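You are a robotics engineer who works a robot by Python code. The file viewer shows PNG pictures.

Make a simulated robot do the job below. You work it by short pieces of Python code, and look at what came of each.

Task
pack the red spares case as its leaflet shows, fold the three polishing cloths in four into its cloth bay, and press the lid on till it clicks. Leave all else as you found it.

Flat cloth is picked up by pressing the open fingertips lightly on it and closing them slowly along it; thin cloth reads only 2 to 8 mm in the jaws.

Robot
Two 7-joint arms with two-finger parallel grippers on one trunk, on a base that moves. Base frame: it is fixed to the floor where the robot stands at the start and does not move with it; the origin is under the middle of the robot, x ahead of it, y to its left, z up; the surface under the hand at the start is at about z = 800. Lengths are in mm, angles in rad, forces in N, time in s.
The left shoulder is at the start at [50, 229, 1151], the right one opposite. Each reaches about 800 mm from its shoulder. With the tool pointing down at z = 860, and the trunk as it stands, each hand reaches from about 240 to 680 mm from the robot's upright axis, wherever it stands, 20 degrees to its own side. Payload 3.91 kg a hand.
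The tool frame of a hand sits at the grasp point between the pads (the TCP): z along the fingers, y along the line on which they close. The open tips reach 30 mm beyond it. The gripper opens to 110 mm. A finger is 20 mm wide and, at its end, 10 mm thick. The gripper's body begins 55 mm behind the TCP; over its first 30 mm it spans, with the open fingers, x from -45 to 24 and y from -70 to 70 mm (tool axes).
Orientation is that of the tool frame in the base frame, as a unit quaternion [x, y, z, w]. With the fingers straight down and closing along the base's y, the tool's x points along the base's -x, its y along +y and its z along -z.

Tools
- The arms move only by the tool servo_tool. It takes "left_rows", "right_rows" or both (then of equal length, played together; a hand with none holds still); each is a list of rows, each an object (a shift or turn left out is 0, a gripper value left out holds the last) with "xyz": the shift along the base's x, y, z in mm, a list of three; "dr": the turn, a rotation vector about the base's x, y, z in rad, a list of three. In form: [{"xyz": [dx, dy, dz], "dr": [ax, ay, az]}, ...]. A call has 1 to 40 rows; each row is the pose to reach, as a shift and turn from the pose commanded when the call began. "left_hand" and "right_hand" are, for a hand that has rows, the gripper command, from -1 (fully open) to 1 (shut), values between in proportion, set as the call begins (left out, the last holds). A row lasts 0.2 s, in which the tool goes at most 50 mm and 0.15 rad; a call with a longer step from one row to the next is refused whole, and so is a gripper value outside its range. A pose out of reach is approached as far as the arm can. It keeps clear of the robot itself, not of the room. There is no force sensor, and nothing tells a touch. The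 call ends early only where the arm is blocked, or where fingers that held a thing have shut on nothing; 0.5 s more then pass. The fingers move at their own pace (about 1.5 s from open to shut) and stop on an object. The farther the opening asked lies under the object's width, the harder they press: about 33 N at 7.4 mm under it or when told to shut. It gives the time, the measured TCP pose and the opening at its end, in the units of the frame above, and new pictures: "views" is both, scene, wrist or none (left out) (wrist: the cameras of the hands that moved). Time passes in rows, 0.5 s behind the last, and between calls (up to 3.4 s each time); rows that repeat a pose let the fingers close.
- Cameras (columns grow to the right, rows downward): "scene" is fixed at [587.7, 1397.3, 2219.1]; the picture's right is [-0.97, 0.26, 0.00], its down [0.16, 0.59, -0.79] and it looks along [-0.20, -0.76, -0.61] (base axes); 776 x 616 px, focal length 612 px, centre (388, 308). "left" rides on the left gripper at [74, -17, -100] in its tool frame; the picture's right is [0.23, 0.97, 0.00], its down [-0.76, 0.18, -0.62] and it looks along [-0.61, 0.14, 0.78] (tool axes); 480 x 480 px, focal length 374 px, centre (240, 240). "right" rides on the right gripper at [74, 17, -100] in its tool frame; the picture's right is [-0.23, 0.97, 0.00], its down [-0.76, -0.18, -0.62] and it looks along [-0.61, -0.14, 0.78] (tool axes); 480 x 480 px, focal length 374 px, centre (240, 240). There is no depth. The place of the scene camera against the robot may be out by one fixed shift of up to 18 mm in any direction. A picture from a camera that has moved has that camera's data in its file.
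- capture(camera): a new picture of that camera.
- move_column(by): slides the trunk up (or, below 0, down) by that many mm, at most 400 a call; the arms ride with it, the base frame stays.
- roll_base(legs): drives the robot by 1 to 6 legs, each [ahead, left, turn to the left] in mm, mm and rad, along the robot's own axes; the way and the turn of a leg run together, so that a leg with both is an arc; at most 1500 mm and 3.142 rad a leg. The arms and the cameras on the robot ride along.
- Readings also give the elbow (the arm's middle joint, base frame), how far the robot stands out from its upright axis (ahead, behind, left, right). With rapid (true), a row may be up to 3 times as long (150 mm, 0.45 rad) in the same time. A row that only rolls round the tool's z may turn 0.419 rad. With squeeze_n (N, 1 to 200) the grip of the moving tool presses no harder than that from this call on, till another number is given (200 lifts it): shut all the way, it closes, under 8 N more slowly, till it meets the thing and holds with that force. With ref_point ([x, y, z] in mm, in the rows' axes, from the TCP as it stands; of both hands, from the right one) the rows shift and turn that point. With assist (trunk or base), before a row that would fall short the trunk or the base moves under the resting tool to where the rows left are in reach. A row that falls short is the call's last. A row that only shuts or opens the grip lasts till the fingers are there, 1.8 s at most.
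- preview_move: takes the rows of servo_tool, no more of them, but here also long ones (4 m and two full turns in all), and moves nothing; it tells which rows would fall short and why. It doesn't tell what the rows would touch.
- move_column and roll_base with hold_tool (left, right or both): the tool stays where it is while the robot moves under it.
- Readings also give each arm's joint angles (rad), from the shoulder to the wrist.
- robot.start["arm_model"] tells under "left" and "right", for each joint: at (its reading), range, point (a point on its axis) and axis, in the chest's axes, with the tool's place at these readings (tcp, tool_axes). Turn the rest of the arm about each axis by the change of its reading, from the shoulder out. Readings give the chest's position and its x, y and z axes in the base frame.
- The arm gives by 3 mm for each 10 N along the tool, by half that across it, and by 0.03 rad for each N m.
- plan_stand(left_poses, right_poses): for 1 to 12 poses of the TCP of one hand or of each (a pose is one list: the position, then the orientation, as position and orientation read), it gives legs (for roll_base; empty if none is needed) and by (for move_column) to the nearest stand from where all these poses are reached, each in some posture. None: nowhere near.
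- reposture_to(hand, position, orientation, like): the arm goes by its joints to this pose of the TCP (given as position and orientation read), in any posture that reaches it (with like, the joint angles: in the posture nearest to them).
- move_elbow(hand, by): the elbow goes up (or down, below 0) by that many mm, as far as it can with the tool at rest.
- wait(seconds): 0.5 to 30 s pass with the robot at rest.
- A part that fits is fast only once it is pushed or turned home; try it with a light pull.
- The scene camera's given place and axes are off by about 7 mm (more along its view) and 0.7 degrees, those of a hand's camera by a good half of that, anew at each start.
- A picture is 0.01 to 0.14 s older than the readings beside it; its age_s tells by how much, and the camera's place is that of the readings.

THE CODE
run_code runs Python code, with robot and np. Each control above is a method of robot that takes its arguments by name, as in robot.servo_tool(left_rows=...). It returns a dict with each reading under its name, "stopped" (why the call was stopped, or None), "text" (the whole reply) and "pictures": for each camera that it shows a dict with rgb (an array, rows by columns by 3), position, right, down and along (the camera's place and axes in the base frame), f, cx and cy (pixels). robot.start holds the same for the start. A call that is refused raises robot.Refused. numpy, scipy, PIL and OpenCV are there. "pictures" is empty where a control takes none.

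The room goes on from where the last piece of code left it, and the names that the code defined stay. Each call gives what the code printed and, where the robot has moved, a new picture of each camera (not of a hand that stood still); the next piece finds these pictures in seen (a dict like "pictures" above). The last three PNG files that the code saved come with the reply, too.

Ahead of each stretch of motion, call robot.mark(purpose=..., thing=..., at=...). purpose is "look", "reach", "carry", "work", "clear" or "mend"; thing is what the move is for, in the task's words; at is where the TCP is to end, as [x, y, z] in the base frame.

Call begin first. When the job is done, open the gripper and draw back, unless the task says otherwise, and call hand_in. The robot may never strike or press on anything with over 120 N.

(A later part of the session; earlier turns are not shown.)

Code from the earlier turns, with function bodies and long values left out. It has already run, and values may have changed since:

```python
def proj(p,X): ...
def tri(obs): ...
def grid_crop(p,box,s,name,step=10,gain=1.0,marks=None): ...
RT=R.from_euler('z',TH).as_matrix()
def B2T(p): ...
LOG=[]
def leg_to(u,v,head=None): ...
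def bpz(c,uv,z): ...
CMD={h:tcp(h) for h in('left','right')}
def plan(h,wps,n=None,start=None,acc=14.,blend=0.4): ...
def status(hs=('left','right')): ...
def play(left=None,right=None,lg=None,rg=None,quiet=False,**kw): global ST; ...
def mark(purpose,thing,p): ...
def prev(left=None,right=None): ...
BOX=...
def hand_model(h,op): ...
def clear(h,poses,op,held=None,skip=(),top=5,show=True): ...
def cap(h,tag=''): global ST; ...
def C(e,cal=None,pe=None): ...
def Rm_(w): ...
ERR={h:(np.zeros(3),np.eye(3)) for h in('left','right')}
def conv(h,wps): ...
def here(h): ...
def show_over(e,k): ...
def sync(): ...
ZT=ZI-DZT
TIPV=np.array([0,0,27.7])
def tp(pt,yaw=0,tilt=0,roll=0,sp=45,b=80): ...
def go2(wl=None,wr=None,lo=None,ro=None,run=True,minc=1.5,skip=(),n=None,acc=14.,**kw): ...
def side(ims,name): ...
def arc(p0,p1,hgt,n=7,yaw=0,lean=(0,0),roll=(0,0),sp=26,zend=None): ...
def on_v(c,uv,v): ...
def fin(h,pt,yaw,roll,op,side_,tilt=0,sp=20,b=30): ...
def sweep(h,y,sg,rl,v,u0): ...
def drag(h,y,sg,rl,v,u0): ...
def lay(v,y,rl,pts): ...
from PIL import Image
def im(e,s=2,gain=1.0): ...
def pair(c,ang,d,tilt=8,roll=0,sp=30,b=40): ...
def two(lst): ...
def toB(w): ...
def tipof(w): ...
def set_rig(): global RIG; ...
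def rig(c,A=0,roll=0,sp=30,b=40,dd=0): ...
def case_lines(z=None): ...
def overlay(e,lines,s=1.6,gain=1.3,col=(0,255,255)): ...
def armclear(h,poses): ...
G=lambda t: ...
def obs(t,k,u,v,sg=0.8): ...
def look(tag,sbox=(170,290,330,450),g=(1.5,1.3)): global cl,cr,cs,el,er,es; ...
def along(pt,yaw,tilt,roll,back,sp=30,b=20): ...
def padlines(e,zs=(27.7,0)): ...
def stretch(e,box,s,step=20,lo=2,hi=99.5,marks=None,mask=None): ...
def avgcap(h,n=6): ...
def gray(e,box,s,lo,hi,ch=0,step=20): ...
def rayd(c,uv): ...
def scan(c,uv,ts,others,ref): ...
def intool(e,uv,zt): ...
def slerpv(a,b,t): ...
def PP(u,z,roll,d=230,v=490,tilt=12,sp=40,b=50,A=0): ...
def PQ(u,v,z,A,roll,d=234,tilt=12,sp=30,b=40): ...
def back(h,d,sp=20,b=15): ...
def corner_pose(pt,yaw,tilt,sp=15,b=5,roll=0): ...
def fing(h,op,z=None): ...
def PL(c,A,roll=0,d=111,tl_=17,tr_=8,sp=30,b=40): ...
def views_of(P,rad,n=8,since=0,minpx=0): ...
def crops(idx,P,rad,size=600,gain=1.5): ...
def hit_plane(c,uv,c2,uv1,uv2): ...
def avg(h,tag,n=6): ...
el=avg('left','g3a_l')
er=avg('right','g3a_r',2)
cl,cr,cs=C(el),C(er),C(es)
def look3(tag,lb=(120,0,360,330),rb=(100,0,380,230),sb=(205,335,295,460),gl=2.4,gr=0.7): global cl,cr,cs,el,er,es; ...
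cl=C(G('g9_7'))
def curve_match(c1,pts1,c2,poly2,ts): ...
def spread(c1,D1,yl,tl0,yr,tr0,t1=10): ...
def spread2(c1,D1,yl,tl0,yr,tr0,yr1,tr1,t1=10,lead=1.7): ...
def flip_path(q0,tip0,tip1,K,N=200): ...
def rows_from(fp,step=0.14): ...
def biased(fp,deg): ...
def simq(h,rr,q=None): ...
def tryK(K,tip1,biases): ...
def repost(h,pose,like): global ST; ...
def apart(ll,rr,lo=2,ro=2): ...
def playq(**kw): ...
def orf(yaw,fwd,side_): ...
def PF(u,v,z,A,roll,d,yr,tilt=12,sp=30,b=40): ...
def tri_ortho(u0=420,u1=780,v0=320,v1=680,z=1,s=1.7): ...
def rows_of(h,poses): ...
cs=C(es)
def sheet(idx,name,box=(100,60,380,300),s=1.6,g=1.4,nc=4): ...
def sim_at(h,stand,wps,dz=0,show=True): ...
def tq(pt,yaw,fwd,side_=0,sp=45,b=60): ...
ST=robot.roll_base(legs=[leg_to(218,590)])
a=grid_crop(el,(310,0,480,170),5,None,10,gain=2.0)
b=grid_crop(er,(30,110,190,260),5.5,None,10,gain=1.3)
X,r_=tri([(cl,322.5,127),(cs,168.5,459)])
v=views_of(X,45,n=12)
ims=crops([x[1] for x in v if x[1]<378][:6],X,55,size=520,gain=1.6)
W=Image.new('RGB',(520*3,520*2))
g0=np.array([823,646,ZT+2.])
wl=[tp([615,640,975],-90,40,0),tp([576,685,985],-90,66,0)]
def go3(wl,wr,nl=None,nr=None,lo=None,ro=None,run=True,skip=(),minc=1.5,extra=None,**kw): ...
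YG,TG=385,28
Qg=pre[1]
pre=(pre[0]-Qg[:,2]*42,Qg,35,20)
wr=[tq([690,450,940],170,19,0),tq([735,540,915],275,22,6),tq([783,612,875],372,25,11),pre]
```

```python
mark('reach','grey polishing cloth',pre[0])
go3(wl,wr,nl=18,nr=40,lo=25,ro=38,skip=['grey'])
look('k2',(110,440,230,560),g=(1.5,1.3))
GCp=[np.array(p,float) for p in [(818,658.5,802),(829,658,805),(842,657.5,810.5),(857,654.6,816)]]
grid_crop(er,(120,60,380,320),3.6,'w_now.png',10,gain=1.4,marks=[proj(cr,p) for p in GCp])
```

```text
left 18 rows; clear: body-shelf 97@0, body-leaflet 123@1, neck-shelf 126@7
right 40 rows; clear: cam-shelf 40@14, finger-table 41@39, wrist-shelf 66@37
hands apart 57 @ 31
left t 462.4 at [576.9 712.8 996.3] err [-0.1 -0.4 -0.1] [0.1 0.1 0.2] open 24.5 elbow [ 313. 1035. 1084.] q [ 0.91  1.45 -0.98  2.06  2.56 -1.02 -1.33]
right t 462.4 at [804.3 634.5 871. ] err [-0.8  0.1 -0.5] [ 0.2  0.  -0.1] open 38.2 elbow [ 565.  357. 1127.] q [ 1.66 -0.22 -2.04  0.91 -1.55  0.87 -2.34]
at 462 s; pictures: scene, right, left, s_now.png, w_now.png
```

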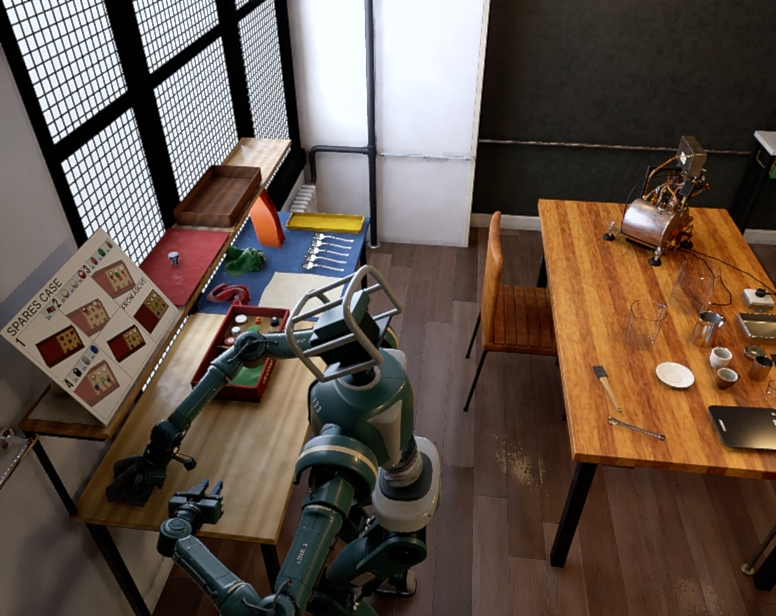

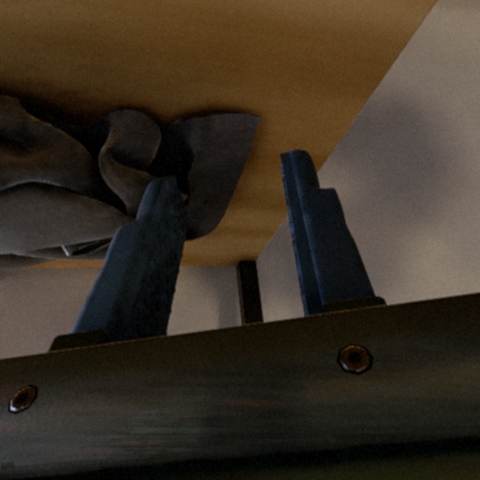

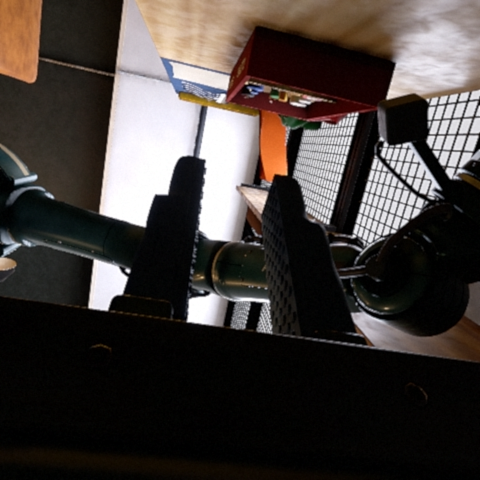

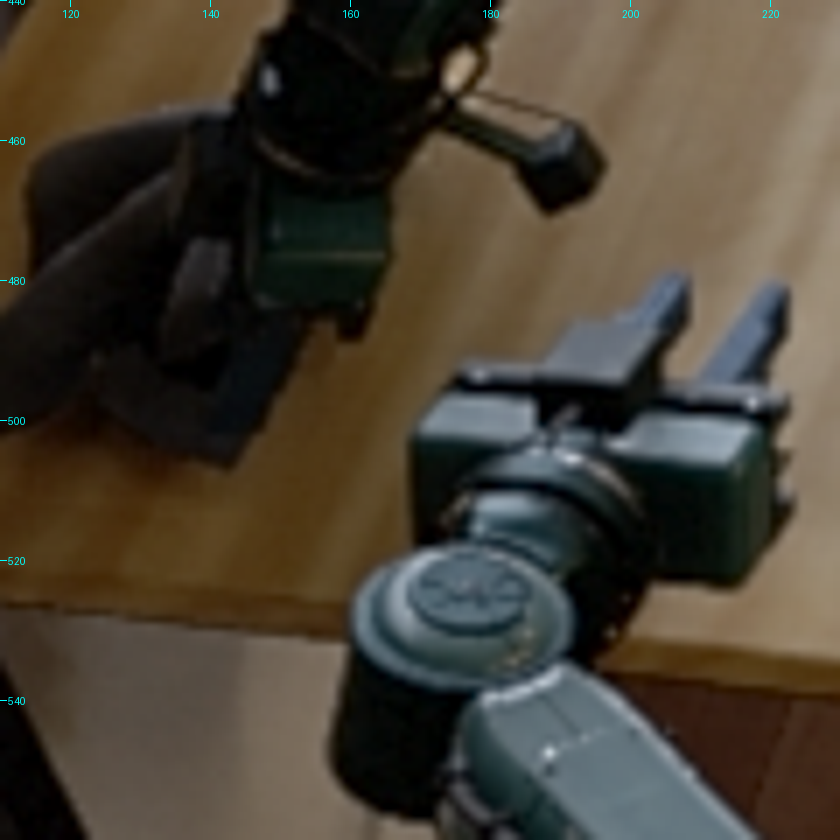

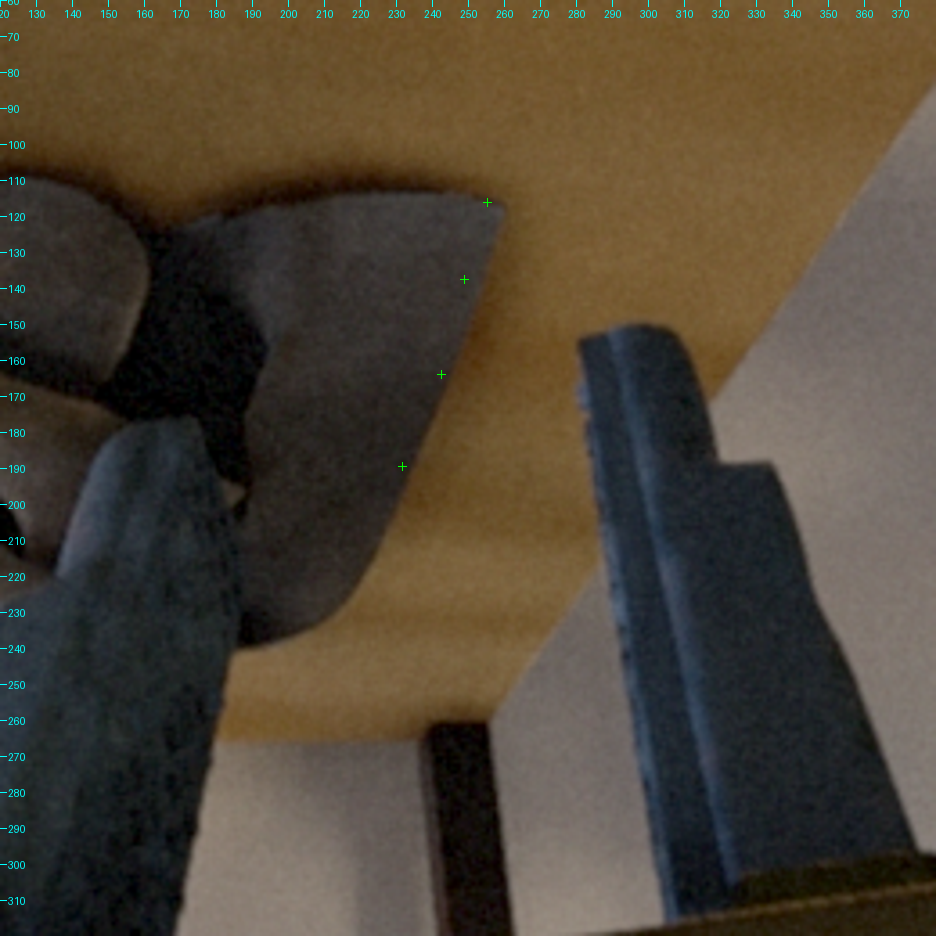

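```python
c86,c83=C(LOG[86]),C(LOG[83])
X,r_=tri([(cr,260.3,117),(c86,394,137.5),(c83,345,83)]); print(X,r_)
for uv in [(260.3,117),(240,113),(215,114),(195,117),(178,121)]: print(uv,bpz(cr,np.array(uv,float),804).round(1))
for uv in [(253,143),(243,172),(232,199)]: print(uv,bpz(cr,np.array(uv,float),808).round(1))
side([grid_crop(LOG[86],(350,120,480,260),6.5,None,10,gain=2.6),grid_crop(er,(140,90,280,250),5.7,None,10,gain=2.6)],'w_now.png')
```

```text
[815.73966692 659.71814561 804.77725367] [array([-0.1,  0.6]), array([-1.5,  0.3]), array([ 0.8, -0.6])]
(260.3, 117) [816.2 660.  804. ]
(240, 113) [814.9 650.4 804. ]
(215, 114) [816.9 639.7 804. ]
(195, 117) [819.7 631.4 804. ]
(178, 121) [823.  624.4 804. ]
(253, 143) [829.  659.6 808. ]
(243, 172) [852.1 660.4 808. ]
(232, 199) [879.1 660.3 808. ]
at 462 s; pictures: w_now.png
```

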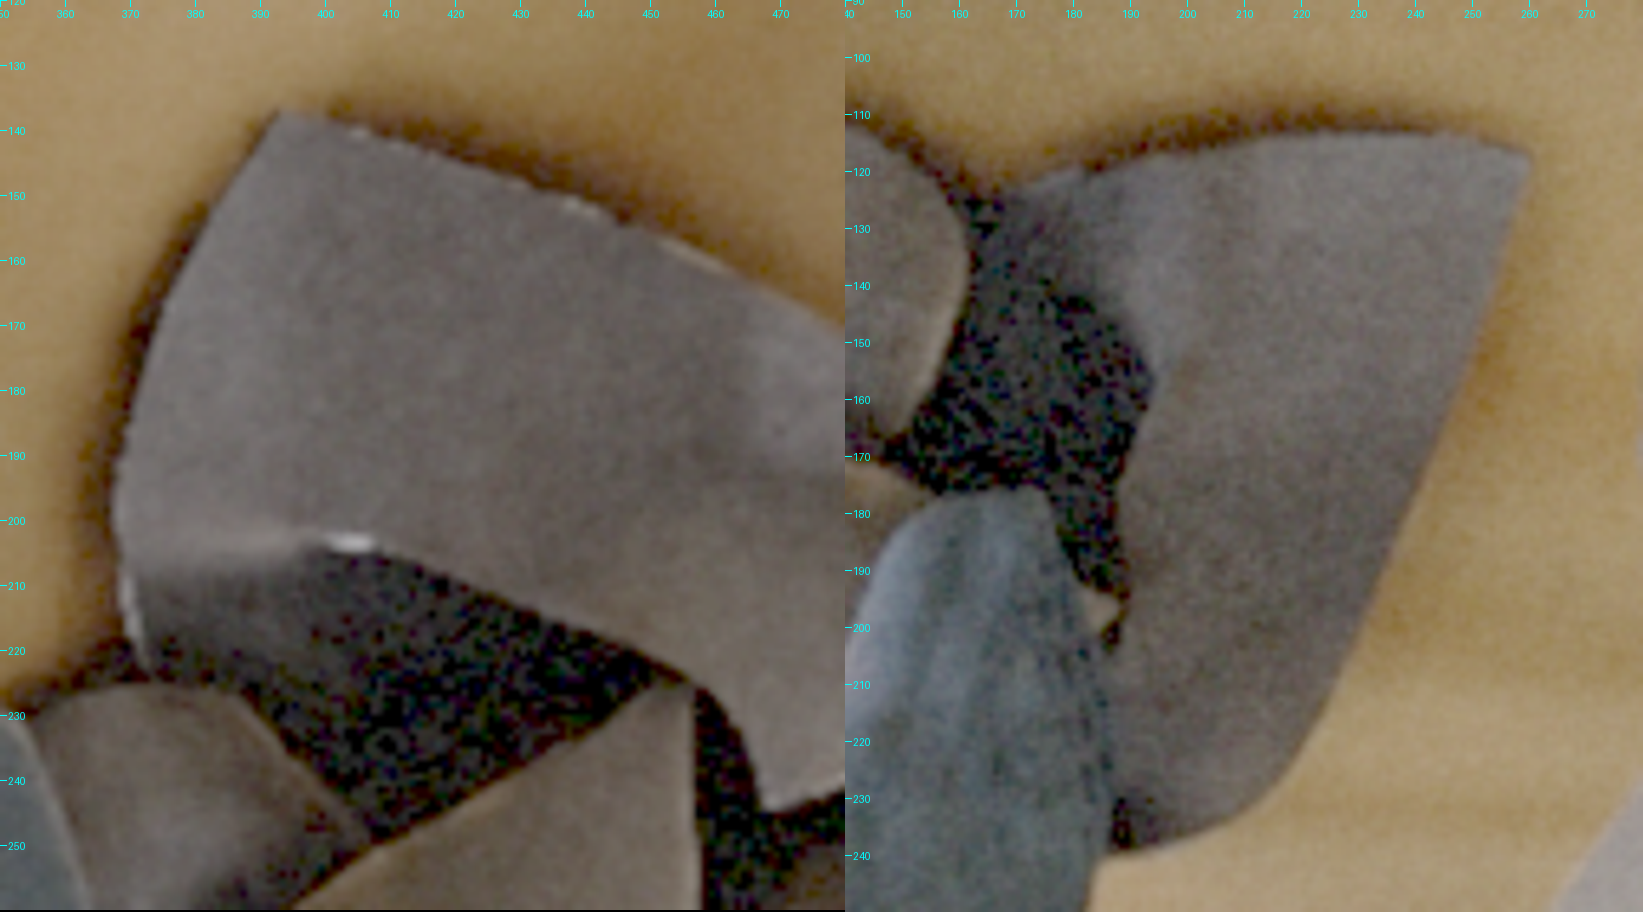

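```python
def cm(c1,pts1,c2,poly2,ts):
    poly2=np.array(poly2,float); S=np.vstack([np.linspace(a,b,30) for a,b in zip(poly2,poly2[1:])]); out=[]
    for uv in pts1:
        P=c1['position']+np.array(ts)[:,None]*rayd(c1,uv); q=proj(c2,P); d=np.linalg.norm(q[:,None]-S[None],axis=2).min(1); i=d.argmin(); print(uv,P[i].round(1),d[i].round(1)); out.append(P[i])
    return np.array(out)
ts=np.arange(120,260,.25)
print('long'); LE=cm(cr,[(260.3,117),(256,133),(252,147),(248,160),(243,174),(238,186),(232,199),(224,215)],c86,[(394,137.5),(405,140),(420,145),(440,151.5),(460,160),(480,170.5)],ts)
print('short'); SE=cm(cr,[(250,114.3),(240,113),(228,113),(215,114),(205,116),(195,117),(178,121)],c86,[(394,137.5),(384,151),(376,165),(371,180),(368,197),(369,210),(372,224)],ts)
print('crest'); CR_=cm(cr,[(194,156),(190,170),(188,182)],c86,[(385,203),(404,203),(420,210),(440,218),(456,225)],ts)
```

```text
long
(260.3, 117) [816.1 660.  804.1] 1.6
(256, 133) [823.6 659.7 806.7] 0.2
(252, 147) [830.6 659.4 809. ] 0.4
(248, 160) [837.6 659.  811.3] 0.2
(243, 174) [845.1 658.  814.3] 0.2
(238, 186) [851.8 656.6 817.1] 0.1
(232, 199) [857.2 654.2 821.6] 12.8
(224, 215) [862.4 650.5 828.2] 35.5
short
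(250, 114.3) [821.6 657.4 797.6] 1.2
(240, 113) [817.5 651.3 801.5] 0.0
(228, 113) [814.8 645.  804.7] 0.2
(215, 114) [815.3 639.3 805.5] 0.0
(205, 116) [816.1 635.1 806.4] 0.1
(195, 117) [817.9 631.1 805.7] 0.2
(178, 121) [822.5 624.3 804.4] 0.1
crest
(194, 156) [836.1 632.5 812. ] 0.2
(190, 170) [843.6 631.4 814.6] 0.2
(188, 182) [849.2 630.9 817.7] 0.2
at 462 s; pictures: none, as the robot has not moved
```

```python
YG,TG=384,24
g0=np.array([827.5,649.5,ZT+0.3])
gp_=corner_pose(g0,YG,TG,roll=-1.5)
mid=(gp_[0]+[-4,-1,20],gp_[1],20,12)
pa=go2(None,[mid,gp_],run=False,skip=['grey'])
armclear('right',[mid,gp_])
def foot(w,op):
    out=[]
    for s in(-1,1):
        out.append(np.array([w[0]+w[1]@np.array([x,s*(op/2+y),27.7]) for x,y in[(10,0),(-10,0),(-10,10),(10,10),(10,0)]]))
    return out
F=foot(gp_,38.2); print(np.round(F,1))
side([grid_crop(LOG[86],(340,100,480,260),5.5,None,10,gain=2.4,marks=[proj(c86,f) for f in F]),grid_crop(er,(140,90,310,250),5.5,None,10,gain=2.4,marks=[proj(cr,f) for f in F])],'w_now.png')
```

```text
right 4 rows; clear: finger-table 2@3, body-table 70@3, cam-table 71@3
hands apart 110
right hand would fall short: row 4 (row 4: joint 2 at its end (1 is at the shoulder); short by 9.0 mm and 0.0 rad; the last pose is in reach with the trunk moved by -50.0 mm; with assist the robot looks for a place from which the rows are in reach)
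right arm clear 67 @ 0 ik err 39.8 q end [ 1.44 -0.4  -1.95  0.34 -1.52  0.98 -2.67] elbow [ 541.  410. 1065.]
[[[835.1 632.  802.4]
  [851.8 639.4 810.5]
  [855.7 630.2 810.7]
  [839.  622.8 802.6]
  [835.1 632.  802.4]]

 [[819.9 667.  801.4]
  [836.6 674.5 809.6]
  [832.6 683.6 809.3]
  [816.  676.2 801.2]
  [819.9 667.  801.4]]]
at 462 s; pictures: scene, w_now.png
```

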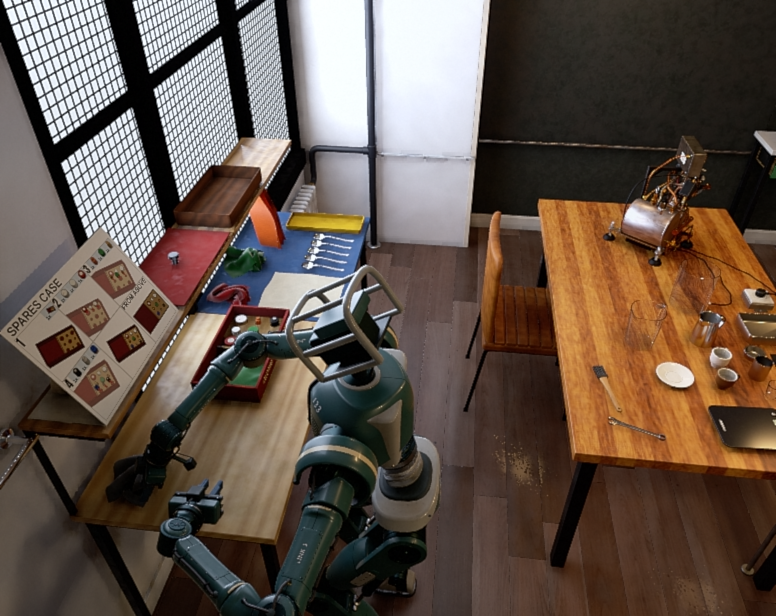

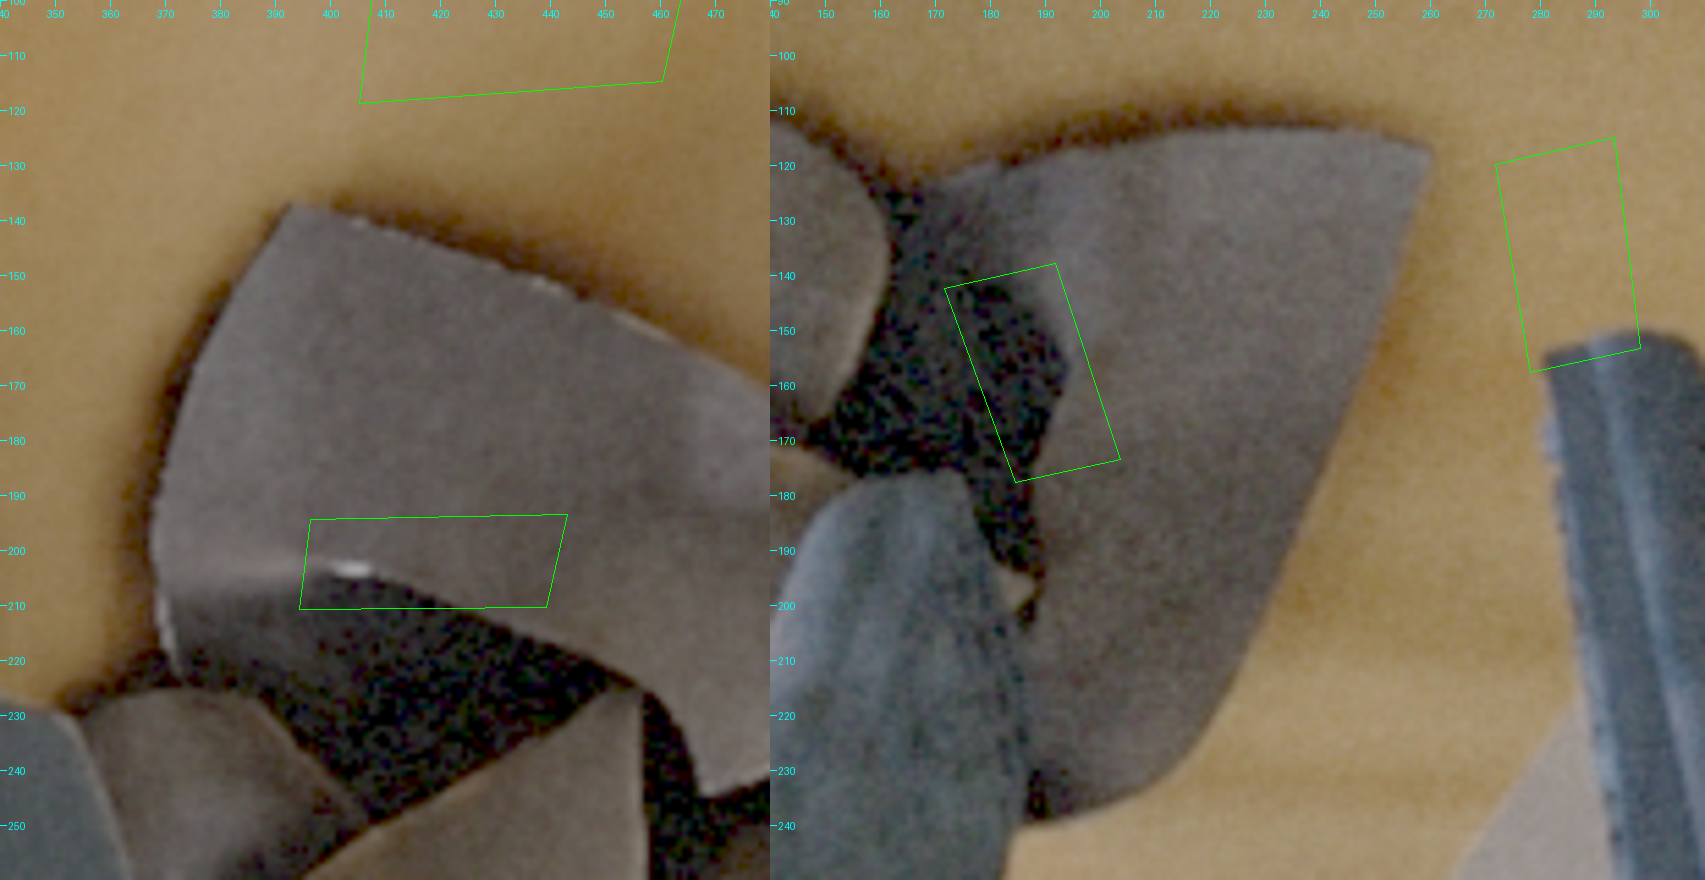

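```python
for YG,TG,RG in [(384,26,0),(386,27,0),(388,28,0),(384,28,0)]:
    gp_=corner_pose(g0,YG,TG,roll=RG); mid=(gp_[0]+[-4,-1,20],gp_[1],20,12)
    print(YG,TG); pa=go2(None,[mid,gp_],run=False,skip=['grey'])
```

```text
384 26
right 4 rows; clear: finger-table 3@3, cam-table 67@3, body-table 70@3
hands apart 111
every row is in reach
386 27
right 4 rows; clear: finger-table 3@3, cam-table 65@3, body-table 69@3
hands apart 112
every row is in reach
388 28
right 4 rows; clear: finger-table 3@3, cam-table 63@3, body-table 68@3
hands apart 114
every row is in reach
384 28
right 4 rows; clear: finger-table 3@3, cam-table 63@3, body-table 68@3
hands apart 111
every row is in reach
at 462 s; pictures: scene
```

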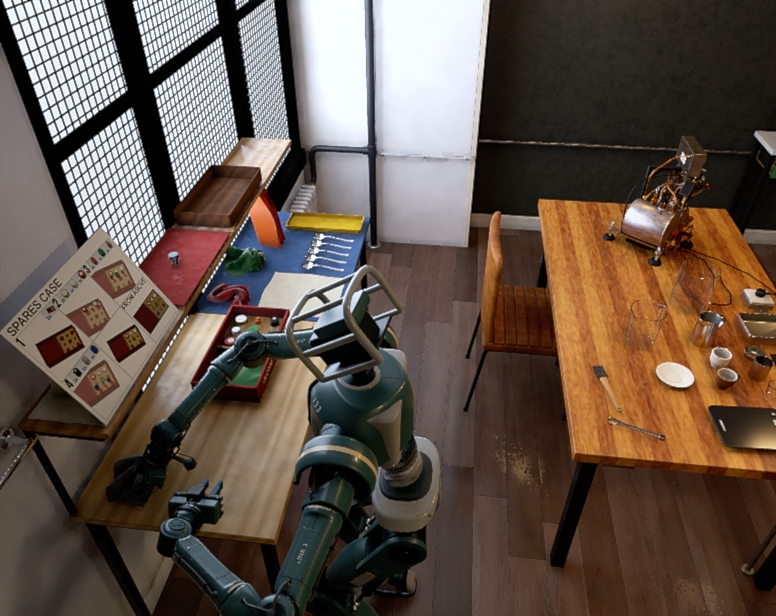

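```python
YG,TG=385,26.3
gp_=corner_pose(g0,YG,TG); mid=(gp_[0]+[-4,-1,20],gp_[1],20,12)
mark('reach','grey polishing cloth',gp_[0])
go2(None,[mid,gp_],skip=['grey'],n=6)
er=cap('right','k3_r'); cr=C(er)
grid_crop(er,(120,80,360,280),4,'w_now.png',10,gain=2.0)
```

```text
right 6 rows; clear: finger-table 3@5, cam-table 67@5, body-table 70@5
hands apart 110
right t 463.9 at [828.4 646.  835.9] err [-0.1  0.1  3.6] [ 0.1 -0.3 -0.1] open 38.2 elbow [ 546.  405. 1076.] q [ 1.48 -0.38 -2.    0.48 -1.48  0.9  -2.62]
at 464 s; pictures: scene, right, w_now.png
```

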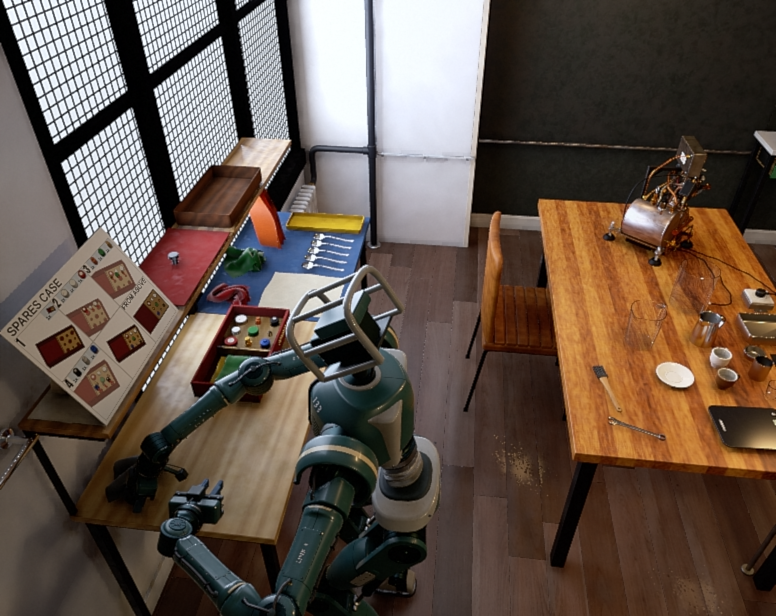

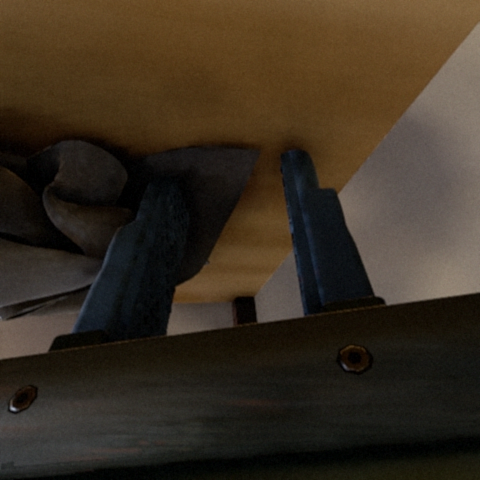

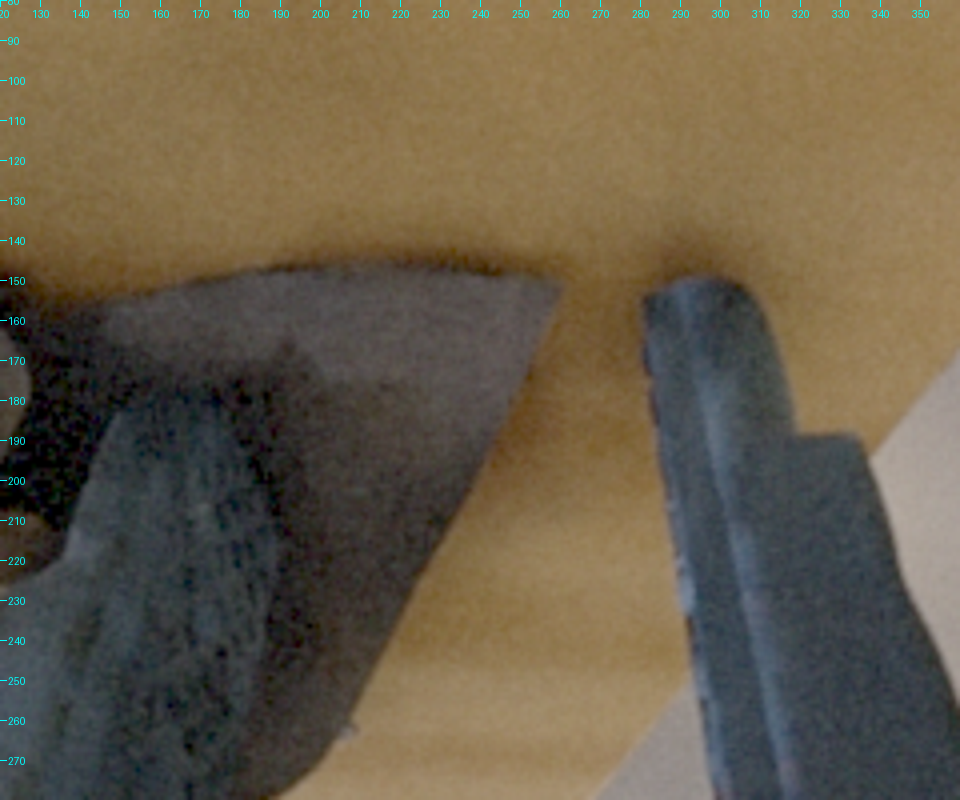

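```python
mark('work','grey polishing cloth',gp_[0])
play(right=[CMD['right']]*2,rg=20,squeeze_n=25)
er=cap('right','k4_r'); cr=C(er)
grid_crop(er,(120,80,360,280),4,'w_now.png',10,gain=2.0)
```

```text
right t 465.1 at [829.7 646.  835.5] err [1.2 0.  3.2] [-0.2 -0.3 -0.2] open 18.7 elbow [ 543.  407. 1075.] q [ 1.48 -0.39 -2.    0.47 -1.48  0.91 -2.63]
at 465 s; pictures: scene, right, w_now.png
```

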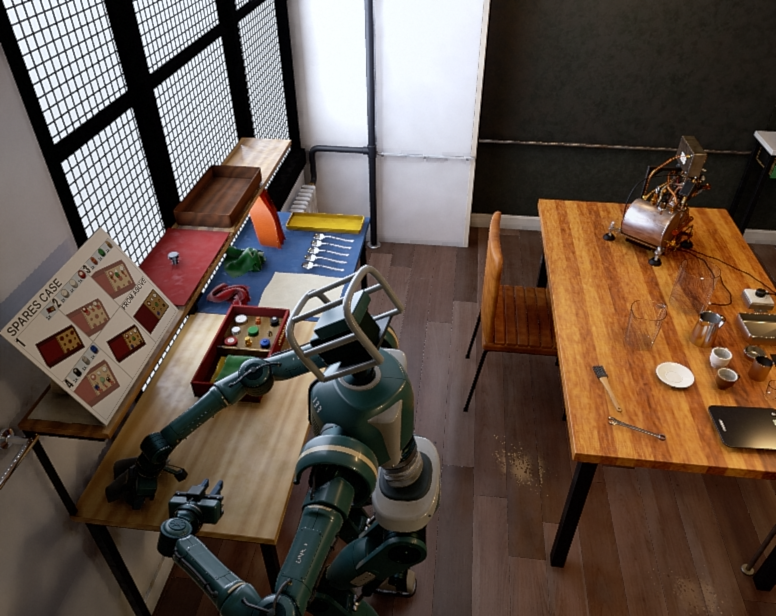

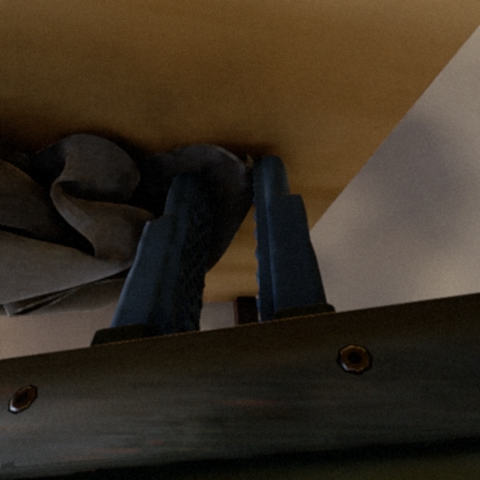

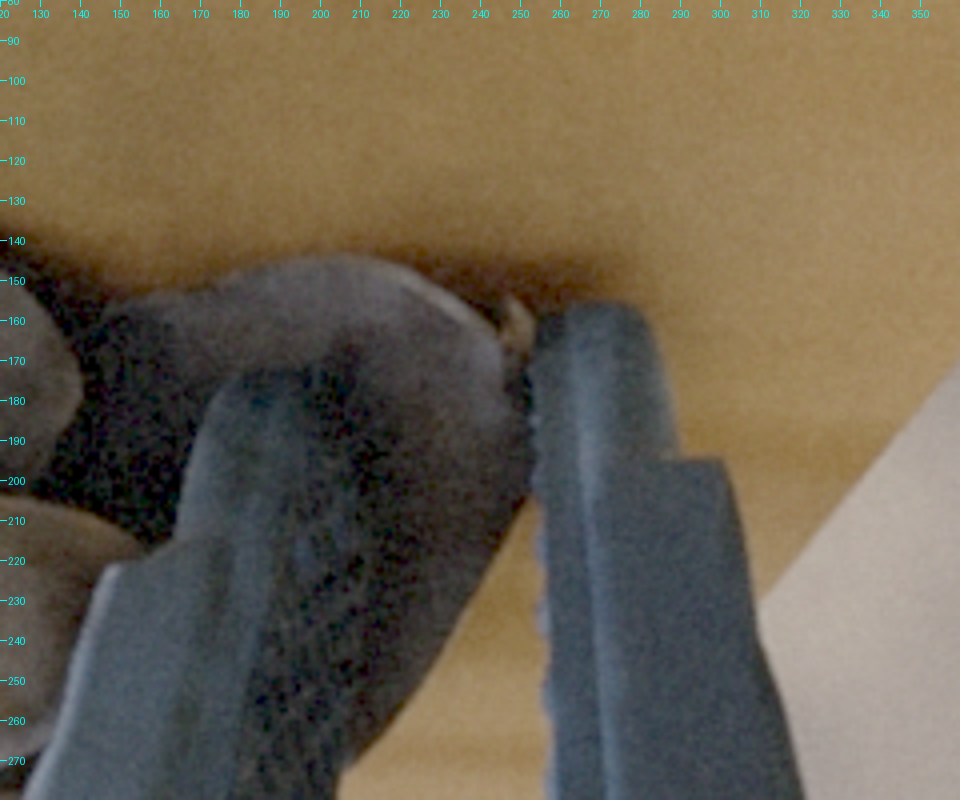

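```python
play(right=[CMD['right']]*2,rg=0,squeeze_n=25)
er=cap('right','k5_r'); cr=C(er)
grid_crop(er,(120,80,360,280),4,'w_now.png',10,gain=2.0)
```

```text
right t 466.5 at [829.2 646.1 835.6] err [0.8 0.2 3.3] [ 0.3 -0.2 -0. ] open 2.2 elbow [ 545.  404. 1075.] q [ 1.48 -0.38 -2.    0.48 -1.48  0.9  -2.63]
at 467 s; pictures: scene, right, w_now.png
```

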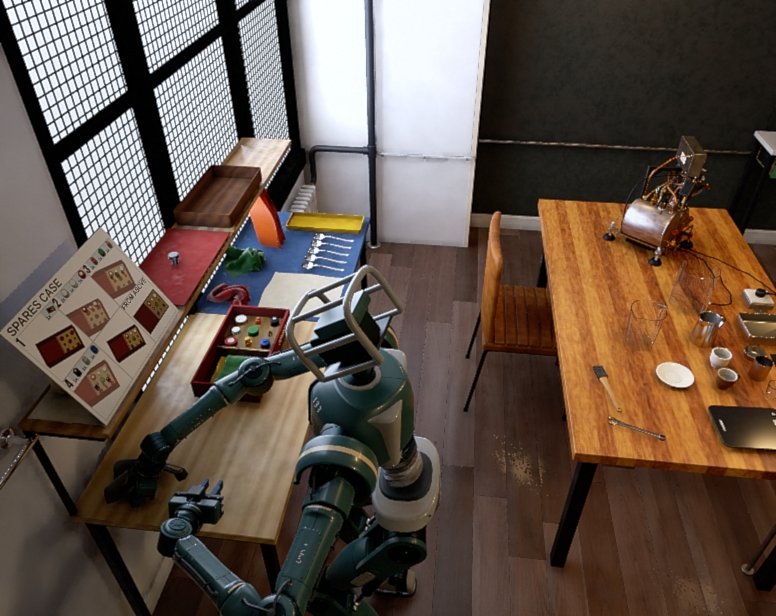

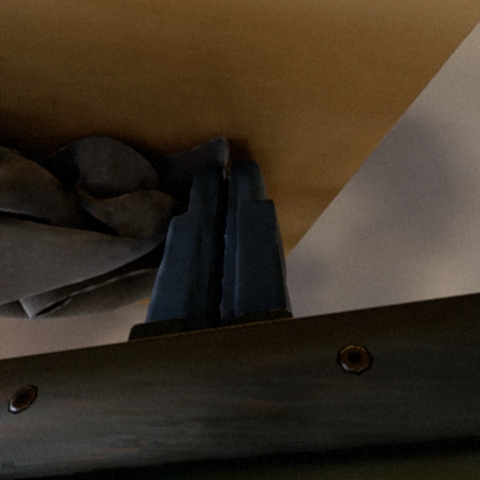

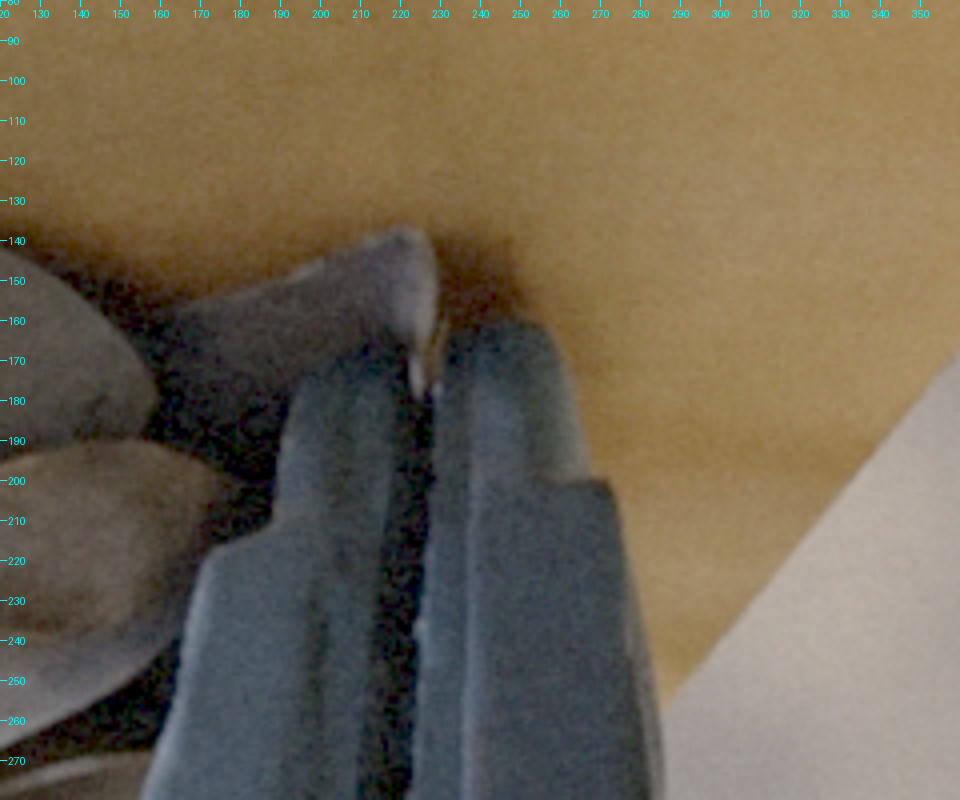

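```python
for i,e in enumerate(LOG):
    if 292<=i<=345 and e['name']!='scene' and 'tR' in e and not e['tag'].startswith('g3a'):
        Q=RT.T@e['tR']; p=RT.T@e['tp']; t=p+Q@np.array(TIPV)
        yaw=np.degrees(np.arctan2(-Q[0,1],Q[1,1]))
        print(i,e['tag'],e['name'],t.round(0),'z',Q[:,2].round(2),'yaw',round(yaw),'q',e['q'].round(2),e['ch'][0].round(0))
```

```text
292 g3_l left [549. 668. 985.] z [ 0.01 -0.91 -0.4 ] yaw -90 q [ 1.02  1.42 -1.09  2.05  2.56 -1.01 -1.32] [ 182.  486. 1105.]
293 g3_r right [ 576.  439. 1207.] z [ 0.01  0.34 -0.94] yaw 90 q [ 2.41  0.51 -1.73  1.51  2.46 -1.56 -0.48] [ 182.  486. 1105.]
307 g4_l left [549. 668. 985.] z [ 0.01 -0.91 -0.41] yaw -90 q [ 1.02  1.42 -1.09  2.05  2.56 -1.01 -1.32] [ 182.  486. 1105.]
308 g4_r right [ 577.  448. 1212.] z [-0.21  0.   -0.98] yaw 180 q [ 2.33  0.19 -1.7   1.12  2.44 -2.01 -2.06] [ 182.  486. 1105.]
310 g5_l left [549. 668. 985.] z [ 0.01 -0.91 -0.41] yaw -90 q [ 1.02  1.42 -1.09  2.05  2.56 -1.01 -1.32] [ 182.  486. 1105.]
311 g5_r right [ 577.  448. 1212.] z [-0.21  0.   -0.98] yaw 180 q [ 2.33  0.19 -1.7   1.12  2.44 -2.01 -2.06] [ 182.  486. 1105.]
313 g6_l left [ 540.  587. 1025.] z [ 0.41 -0.86 -0.31] yaw -64 q [ 1.11  1.46 -1.15  2.51  1.75 -0.34 -0.27] [ 182.  486. 1105.]
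314 g6_r right [ 577.  448. 1212.] z [-0.21  0.   -0.98] yaw 179 q [ 2.33  0.19 -1.69  1.12  2.44 -2.01 -2.05] [ 182.  486. 1105.]
316 g7_l left [ 540.  587. 1025.] z [ 0.41 -0.86 -0.31] yaw -64 q [ 1.11  1.46 -1.15  2.51  1.75 -0.34 -0.27] [ 182.  486. 1105.]
317 g7_r right [ 577.  448. 1212.] z [-0.21  0.   -0.98] yaw 179 q [ 2.33  0.19 -1.69  1.12  2.44 -2.01 -2.05] [ 182.  486. 1105.]
319 g8_l left [ 576.  514. 1030.] z [ 0.27 -0.91 -0.31] yaw -74 q [ 1.23  1.08 -1.22  2.3   1.69 -0.46 -0.23] [ 182.  486. 1105.]
320 g8_r right [ 577.  448. 1212.] z [-0.21  0.   -0.98] yaw 179 q [ 2.33  0.19 -1.69  1.12  2.44 -2.01 -2.05] [ 182.  486. 1105.]
322 g9_0 left [ 576.  514. 1030.] z [ 0.27 -0.91 -0.31] yaw -74 q [ 1.23  1.08 -1.22  2.3   1.69 -0.46 -0.23] [ 182.  486. 1105.]
323 g9_1 left [ 576.  514. 1030.] z [ 0.27 -0.91 -0.31] yaw -74 q [ 1.23  1.08 -1.22  2.3   1.69 -0.46 -0.23] [ 182.  486. 1105.]
324 g9_2 left [ 576.  514. 1030.] z [ 0.27 -0.91 -0.31] yaw -74 q [ 1.23  1.08 -1.22  2.3   1.69 -0.46 -0.23] [ 182.  486. 1105.]
325 g9_3 left [ 576.  514. 1030.] z [ 0.27 -0.91 -0.31] yaw -74 q [ 1.23  1.08 -1.22  2.3   1.69 -0.46 -0.23] [ 182.  486. 1105.]
326 g9_4 left [ 576.  514. 1030.] z [ 0.27 -0.91 -0.31] yaw -74 q [ 1.23  1.08 -1.22  2.3   1.69 -0.46 -0.23] [ 182.  486. 1105.]
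327 g9_5 left [ 576.  514. 1030.] z [ 0.27 -0.91 -0.31] yaw -74 q [ 1.23  1.08 -1.22  2.3   1.69 -0.46 -0.23] [ 182.  486. 1105.]
328 g9_6 left [ 576.  514. 1030.] z [ 0.27 -0.91 -0.31] yaw -74 q [ 1.23  1.08 -1.22  2.3   1.69 -0.46 -0.23] [ 182.  486. 1105.]
329 g9_7 left [ 576.  514. 1030.] z [ 0.27 -0.91 -0.31] yaw -74 q [ 1.23  1.08 -1.22  2.3   1.69 -0.46 -0.23] [ 182.  486. 1105.]
330 g10_l left [ 591.  517. 1032.] z [ 0.27 -0.91 -0.31] yaw -74 q [ 1.22  1.06 -1.19  2.24  1.76 -0.49 -0.31] [ 182.  486. 1104.]
331 g10_r right [ 577.  448. 1211.] z [-0.18  0.11 -0.98] yaw 150 q [ 2.38  0.26 -1.77  1.2   2.52 -1.87 -1.57] [ 182.  486. 1104.]
333 g11_l left [ 600.  485. 1019.] z [ 0.27 -0.91 -0.31] yaw -74 q [ 1.23  0.94 -1.25  2.2   1.58 -0.46 -0.16] [ 182.  486. 1104.]
334 g11_r right [ 577.  448. 1211.] z [-0.18  0.11 -0.98] yaw 150 q [ 2.38  0.26 -1.77  1.2   2.52 -1.87 -1.57] [ 182.  486. 1104.]
336 g12_l left [ 601.  486. 1018.] z [ 0.27 -0.91 -0.31] yaw -74 q [ 1.23  0.94 -1.25  2.2   1.58 -0.46 -0.17] [ 182.  486. 1104.]
337 g12_r right [ 597.  445. 1194.] z [ 0.61  0.75 -0.25] yaw -129 q [ 2.29  1.04 -1.74  2.35  1.26 -0.53 -2.27] [ 182.  486. 1104.]
339 g13_l left [ 601.  486. 1019.] z [ 0.27 -0.91 -0.31] yaw -74 q [ 1.23  0.94 -1.25  2.2   1.58 -0.46 -0.17] [ 182.  486. 1105.]
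340 g13_r right [ 615.  440. 1165.] z [0.13 0.99 0.07] yaw -100 q [ 2.08  1.04 -2.03  2.02  0.56  0.56 -2.36] [ 182.  486. 1105.]
342 g14_l left [ 575.  597. 1105.] z [-0.   -0.17 -0.99] yaw -90 q [ 1.9   0.65 -1.28  1.78  2.02 -1.81 -0.3 ] [ 182.  486. 1105.]
343 g14_r right [ 575.  385. 1105.] z [ 0.16  0.15 -0.97] yaw 51 q [ 2.45  0.65 -1.9   1.91 -0.94  1.38 -2.88] [ 182.  486. 1105.]
345 g15_l left [707. 612. 837.] z [ 0.03 -0.21 -0.98] yaw -89 q [ 1.43  0.36 -1.48  0.94  1.61 -1.38 -1.  ] [  94.  486. 1106.]
at 467 s; pictures: none, as the robot has not moved
```

```python
BOX.pop('grey',None)
t0_=tipof(here('right')); print(t0_)
wr=[tq(t0_+[-14,-8,38],385,24,11,25,15),tq([765,595,890],383,26,13),tq([685,525,985],380,20,16),tq([625,472,1125],378,10,18),tq([603,456,1205],378,6,18)]
pa=go2(None,wr,run=False); armclear('right',pa['right'])
```

```text
[835.62492633 653.28871537 806.32446249]
right 15 rows; clear: finger-table 13@0, wrist-shelf 62@2, body-shelf 69@7
hands apart 91
every row is in reach
right arm clear 52 @ 2 ik err 0.2 q end [ 2.38  0.53 -1.63  1.6  -0.81  1.54 -2.29] elbow [ 460.  133. 1309.]
at 467 s; pictures: scene
```

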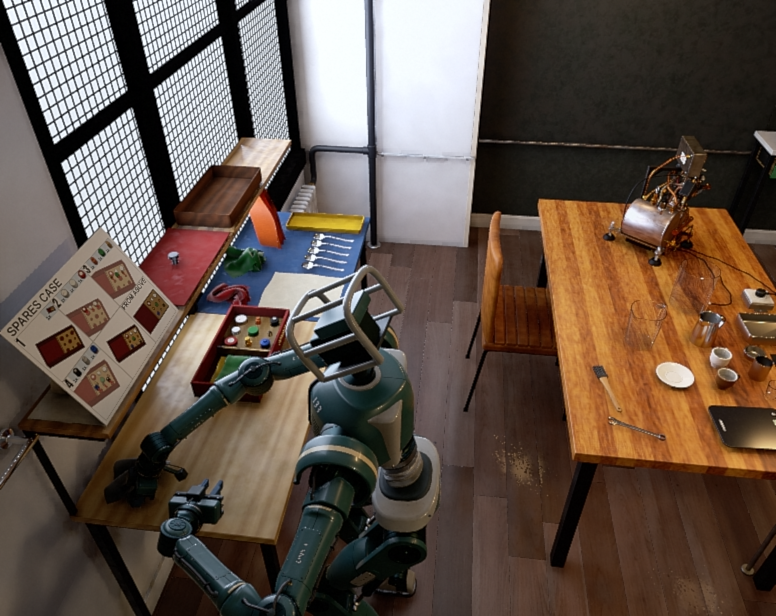

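```python
mark('carry','grey polishing cloth',wr[-1][0])
go2(None,wr,n=20)
if ST['right_opening']>1.0:
    mark('carry','grey polishing cloth',wr[-1][0]+[-113,-13,0])
    ST=robot.roll_base(legs=[leg_to(100,488)]); sync(); print(ST['stopped']); status()
    print(B2T([*ST['robot x, y, heading'][:2],0]))
look3('k6',sb=(225,335,325,480))
```

```text
right 20 rows; clear: finger-table 10@0, wrist-shelf 62@3, body-shelf 69@10
hands apart 92
right t 470.8 at [ 601.5  447.  1232.7] err [-0.2  0.3 -0.1] [-0.3 -0.3  0.2] open 2.2 elbow [ 459.  133. 1310.] q [ 2.39  0.52 -1.64  1.6  -0.81  1.54 -2.3 ]
None
left t 472.4 at [466.3 697.7 996.5] err [0. 0. 0.] [0. 0. 0.] open 24.5 elbow [ 206. 1021. 1083.] q [ 0.91  1.45 -0.98  2.06  2.56 -1.02 -1.33]
right t 472.4 at [ 489.3  431.2 1233.2] err [0. 0. 0.] [0. 0. 0.] open 2.2 elbow [ 346.  118. 1309.] q [ 2.38  0.53 -1.63  1.6  -0.81  1.54 -2.3 ]
[104.86964891 485.40013055   0.        ]
at 473 s; pictures: scene, right, left, s_now.png, w_now.png
```

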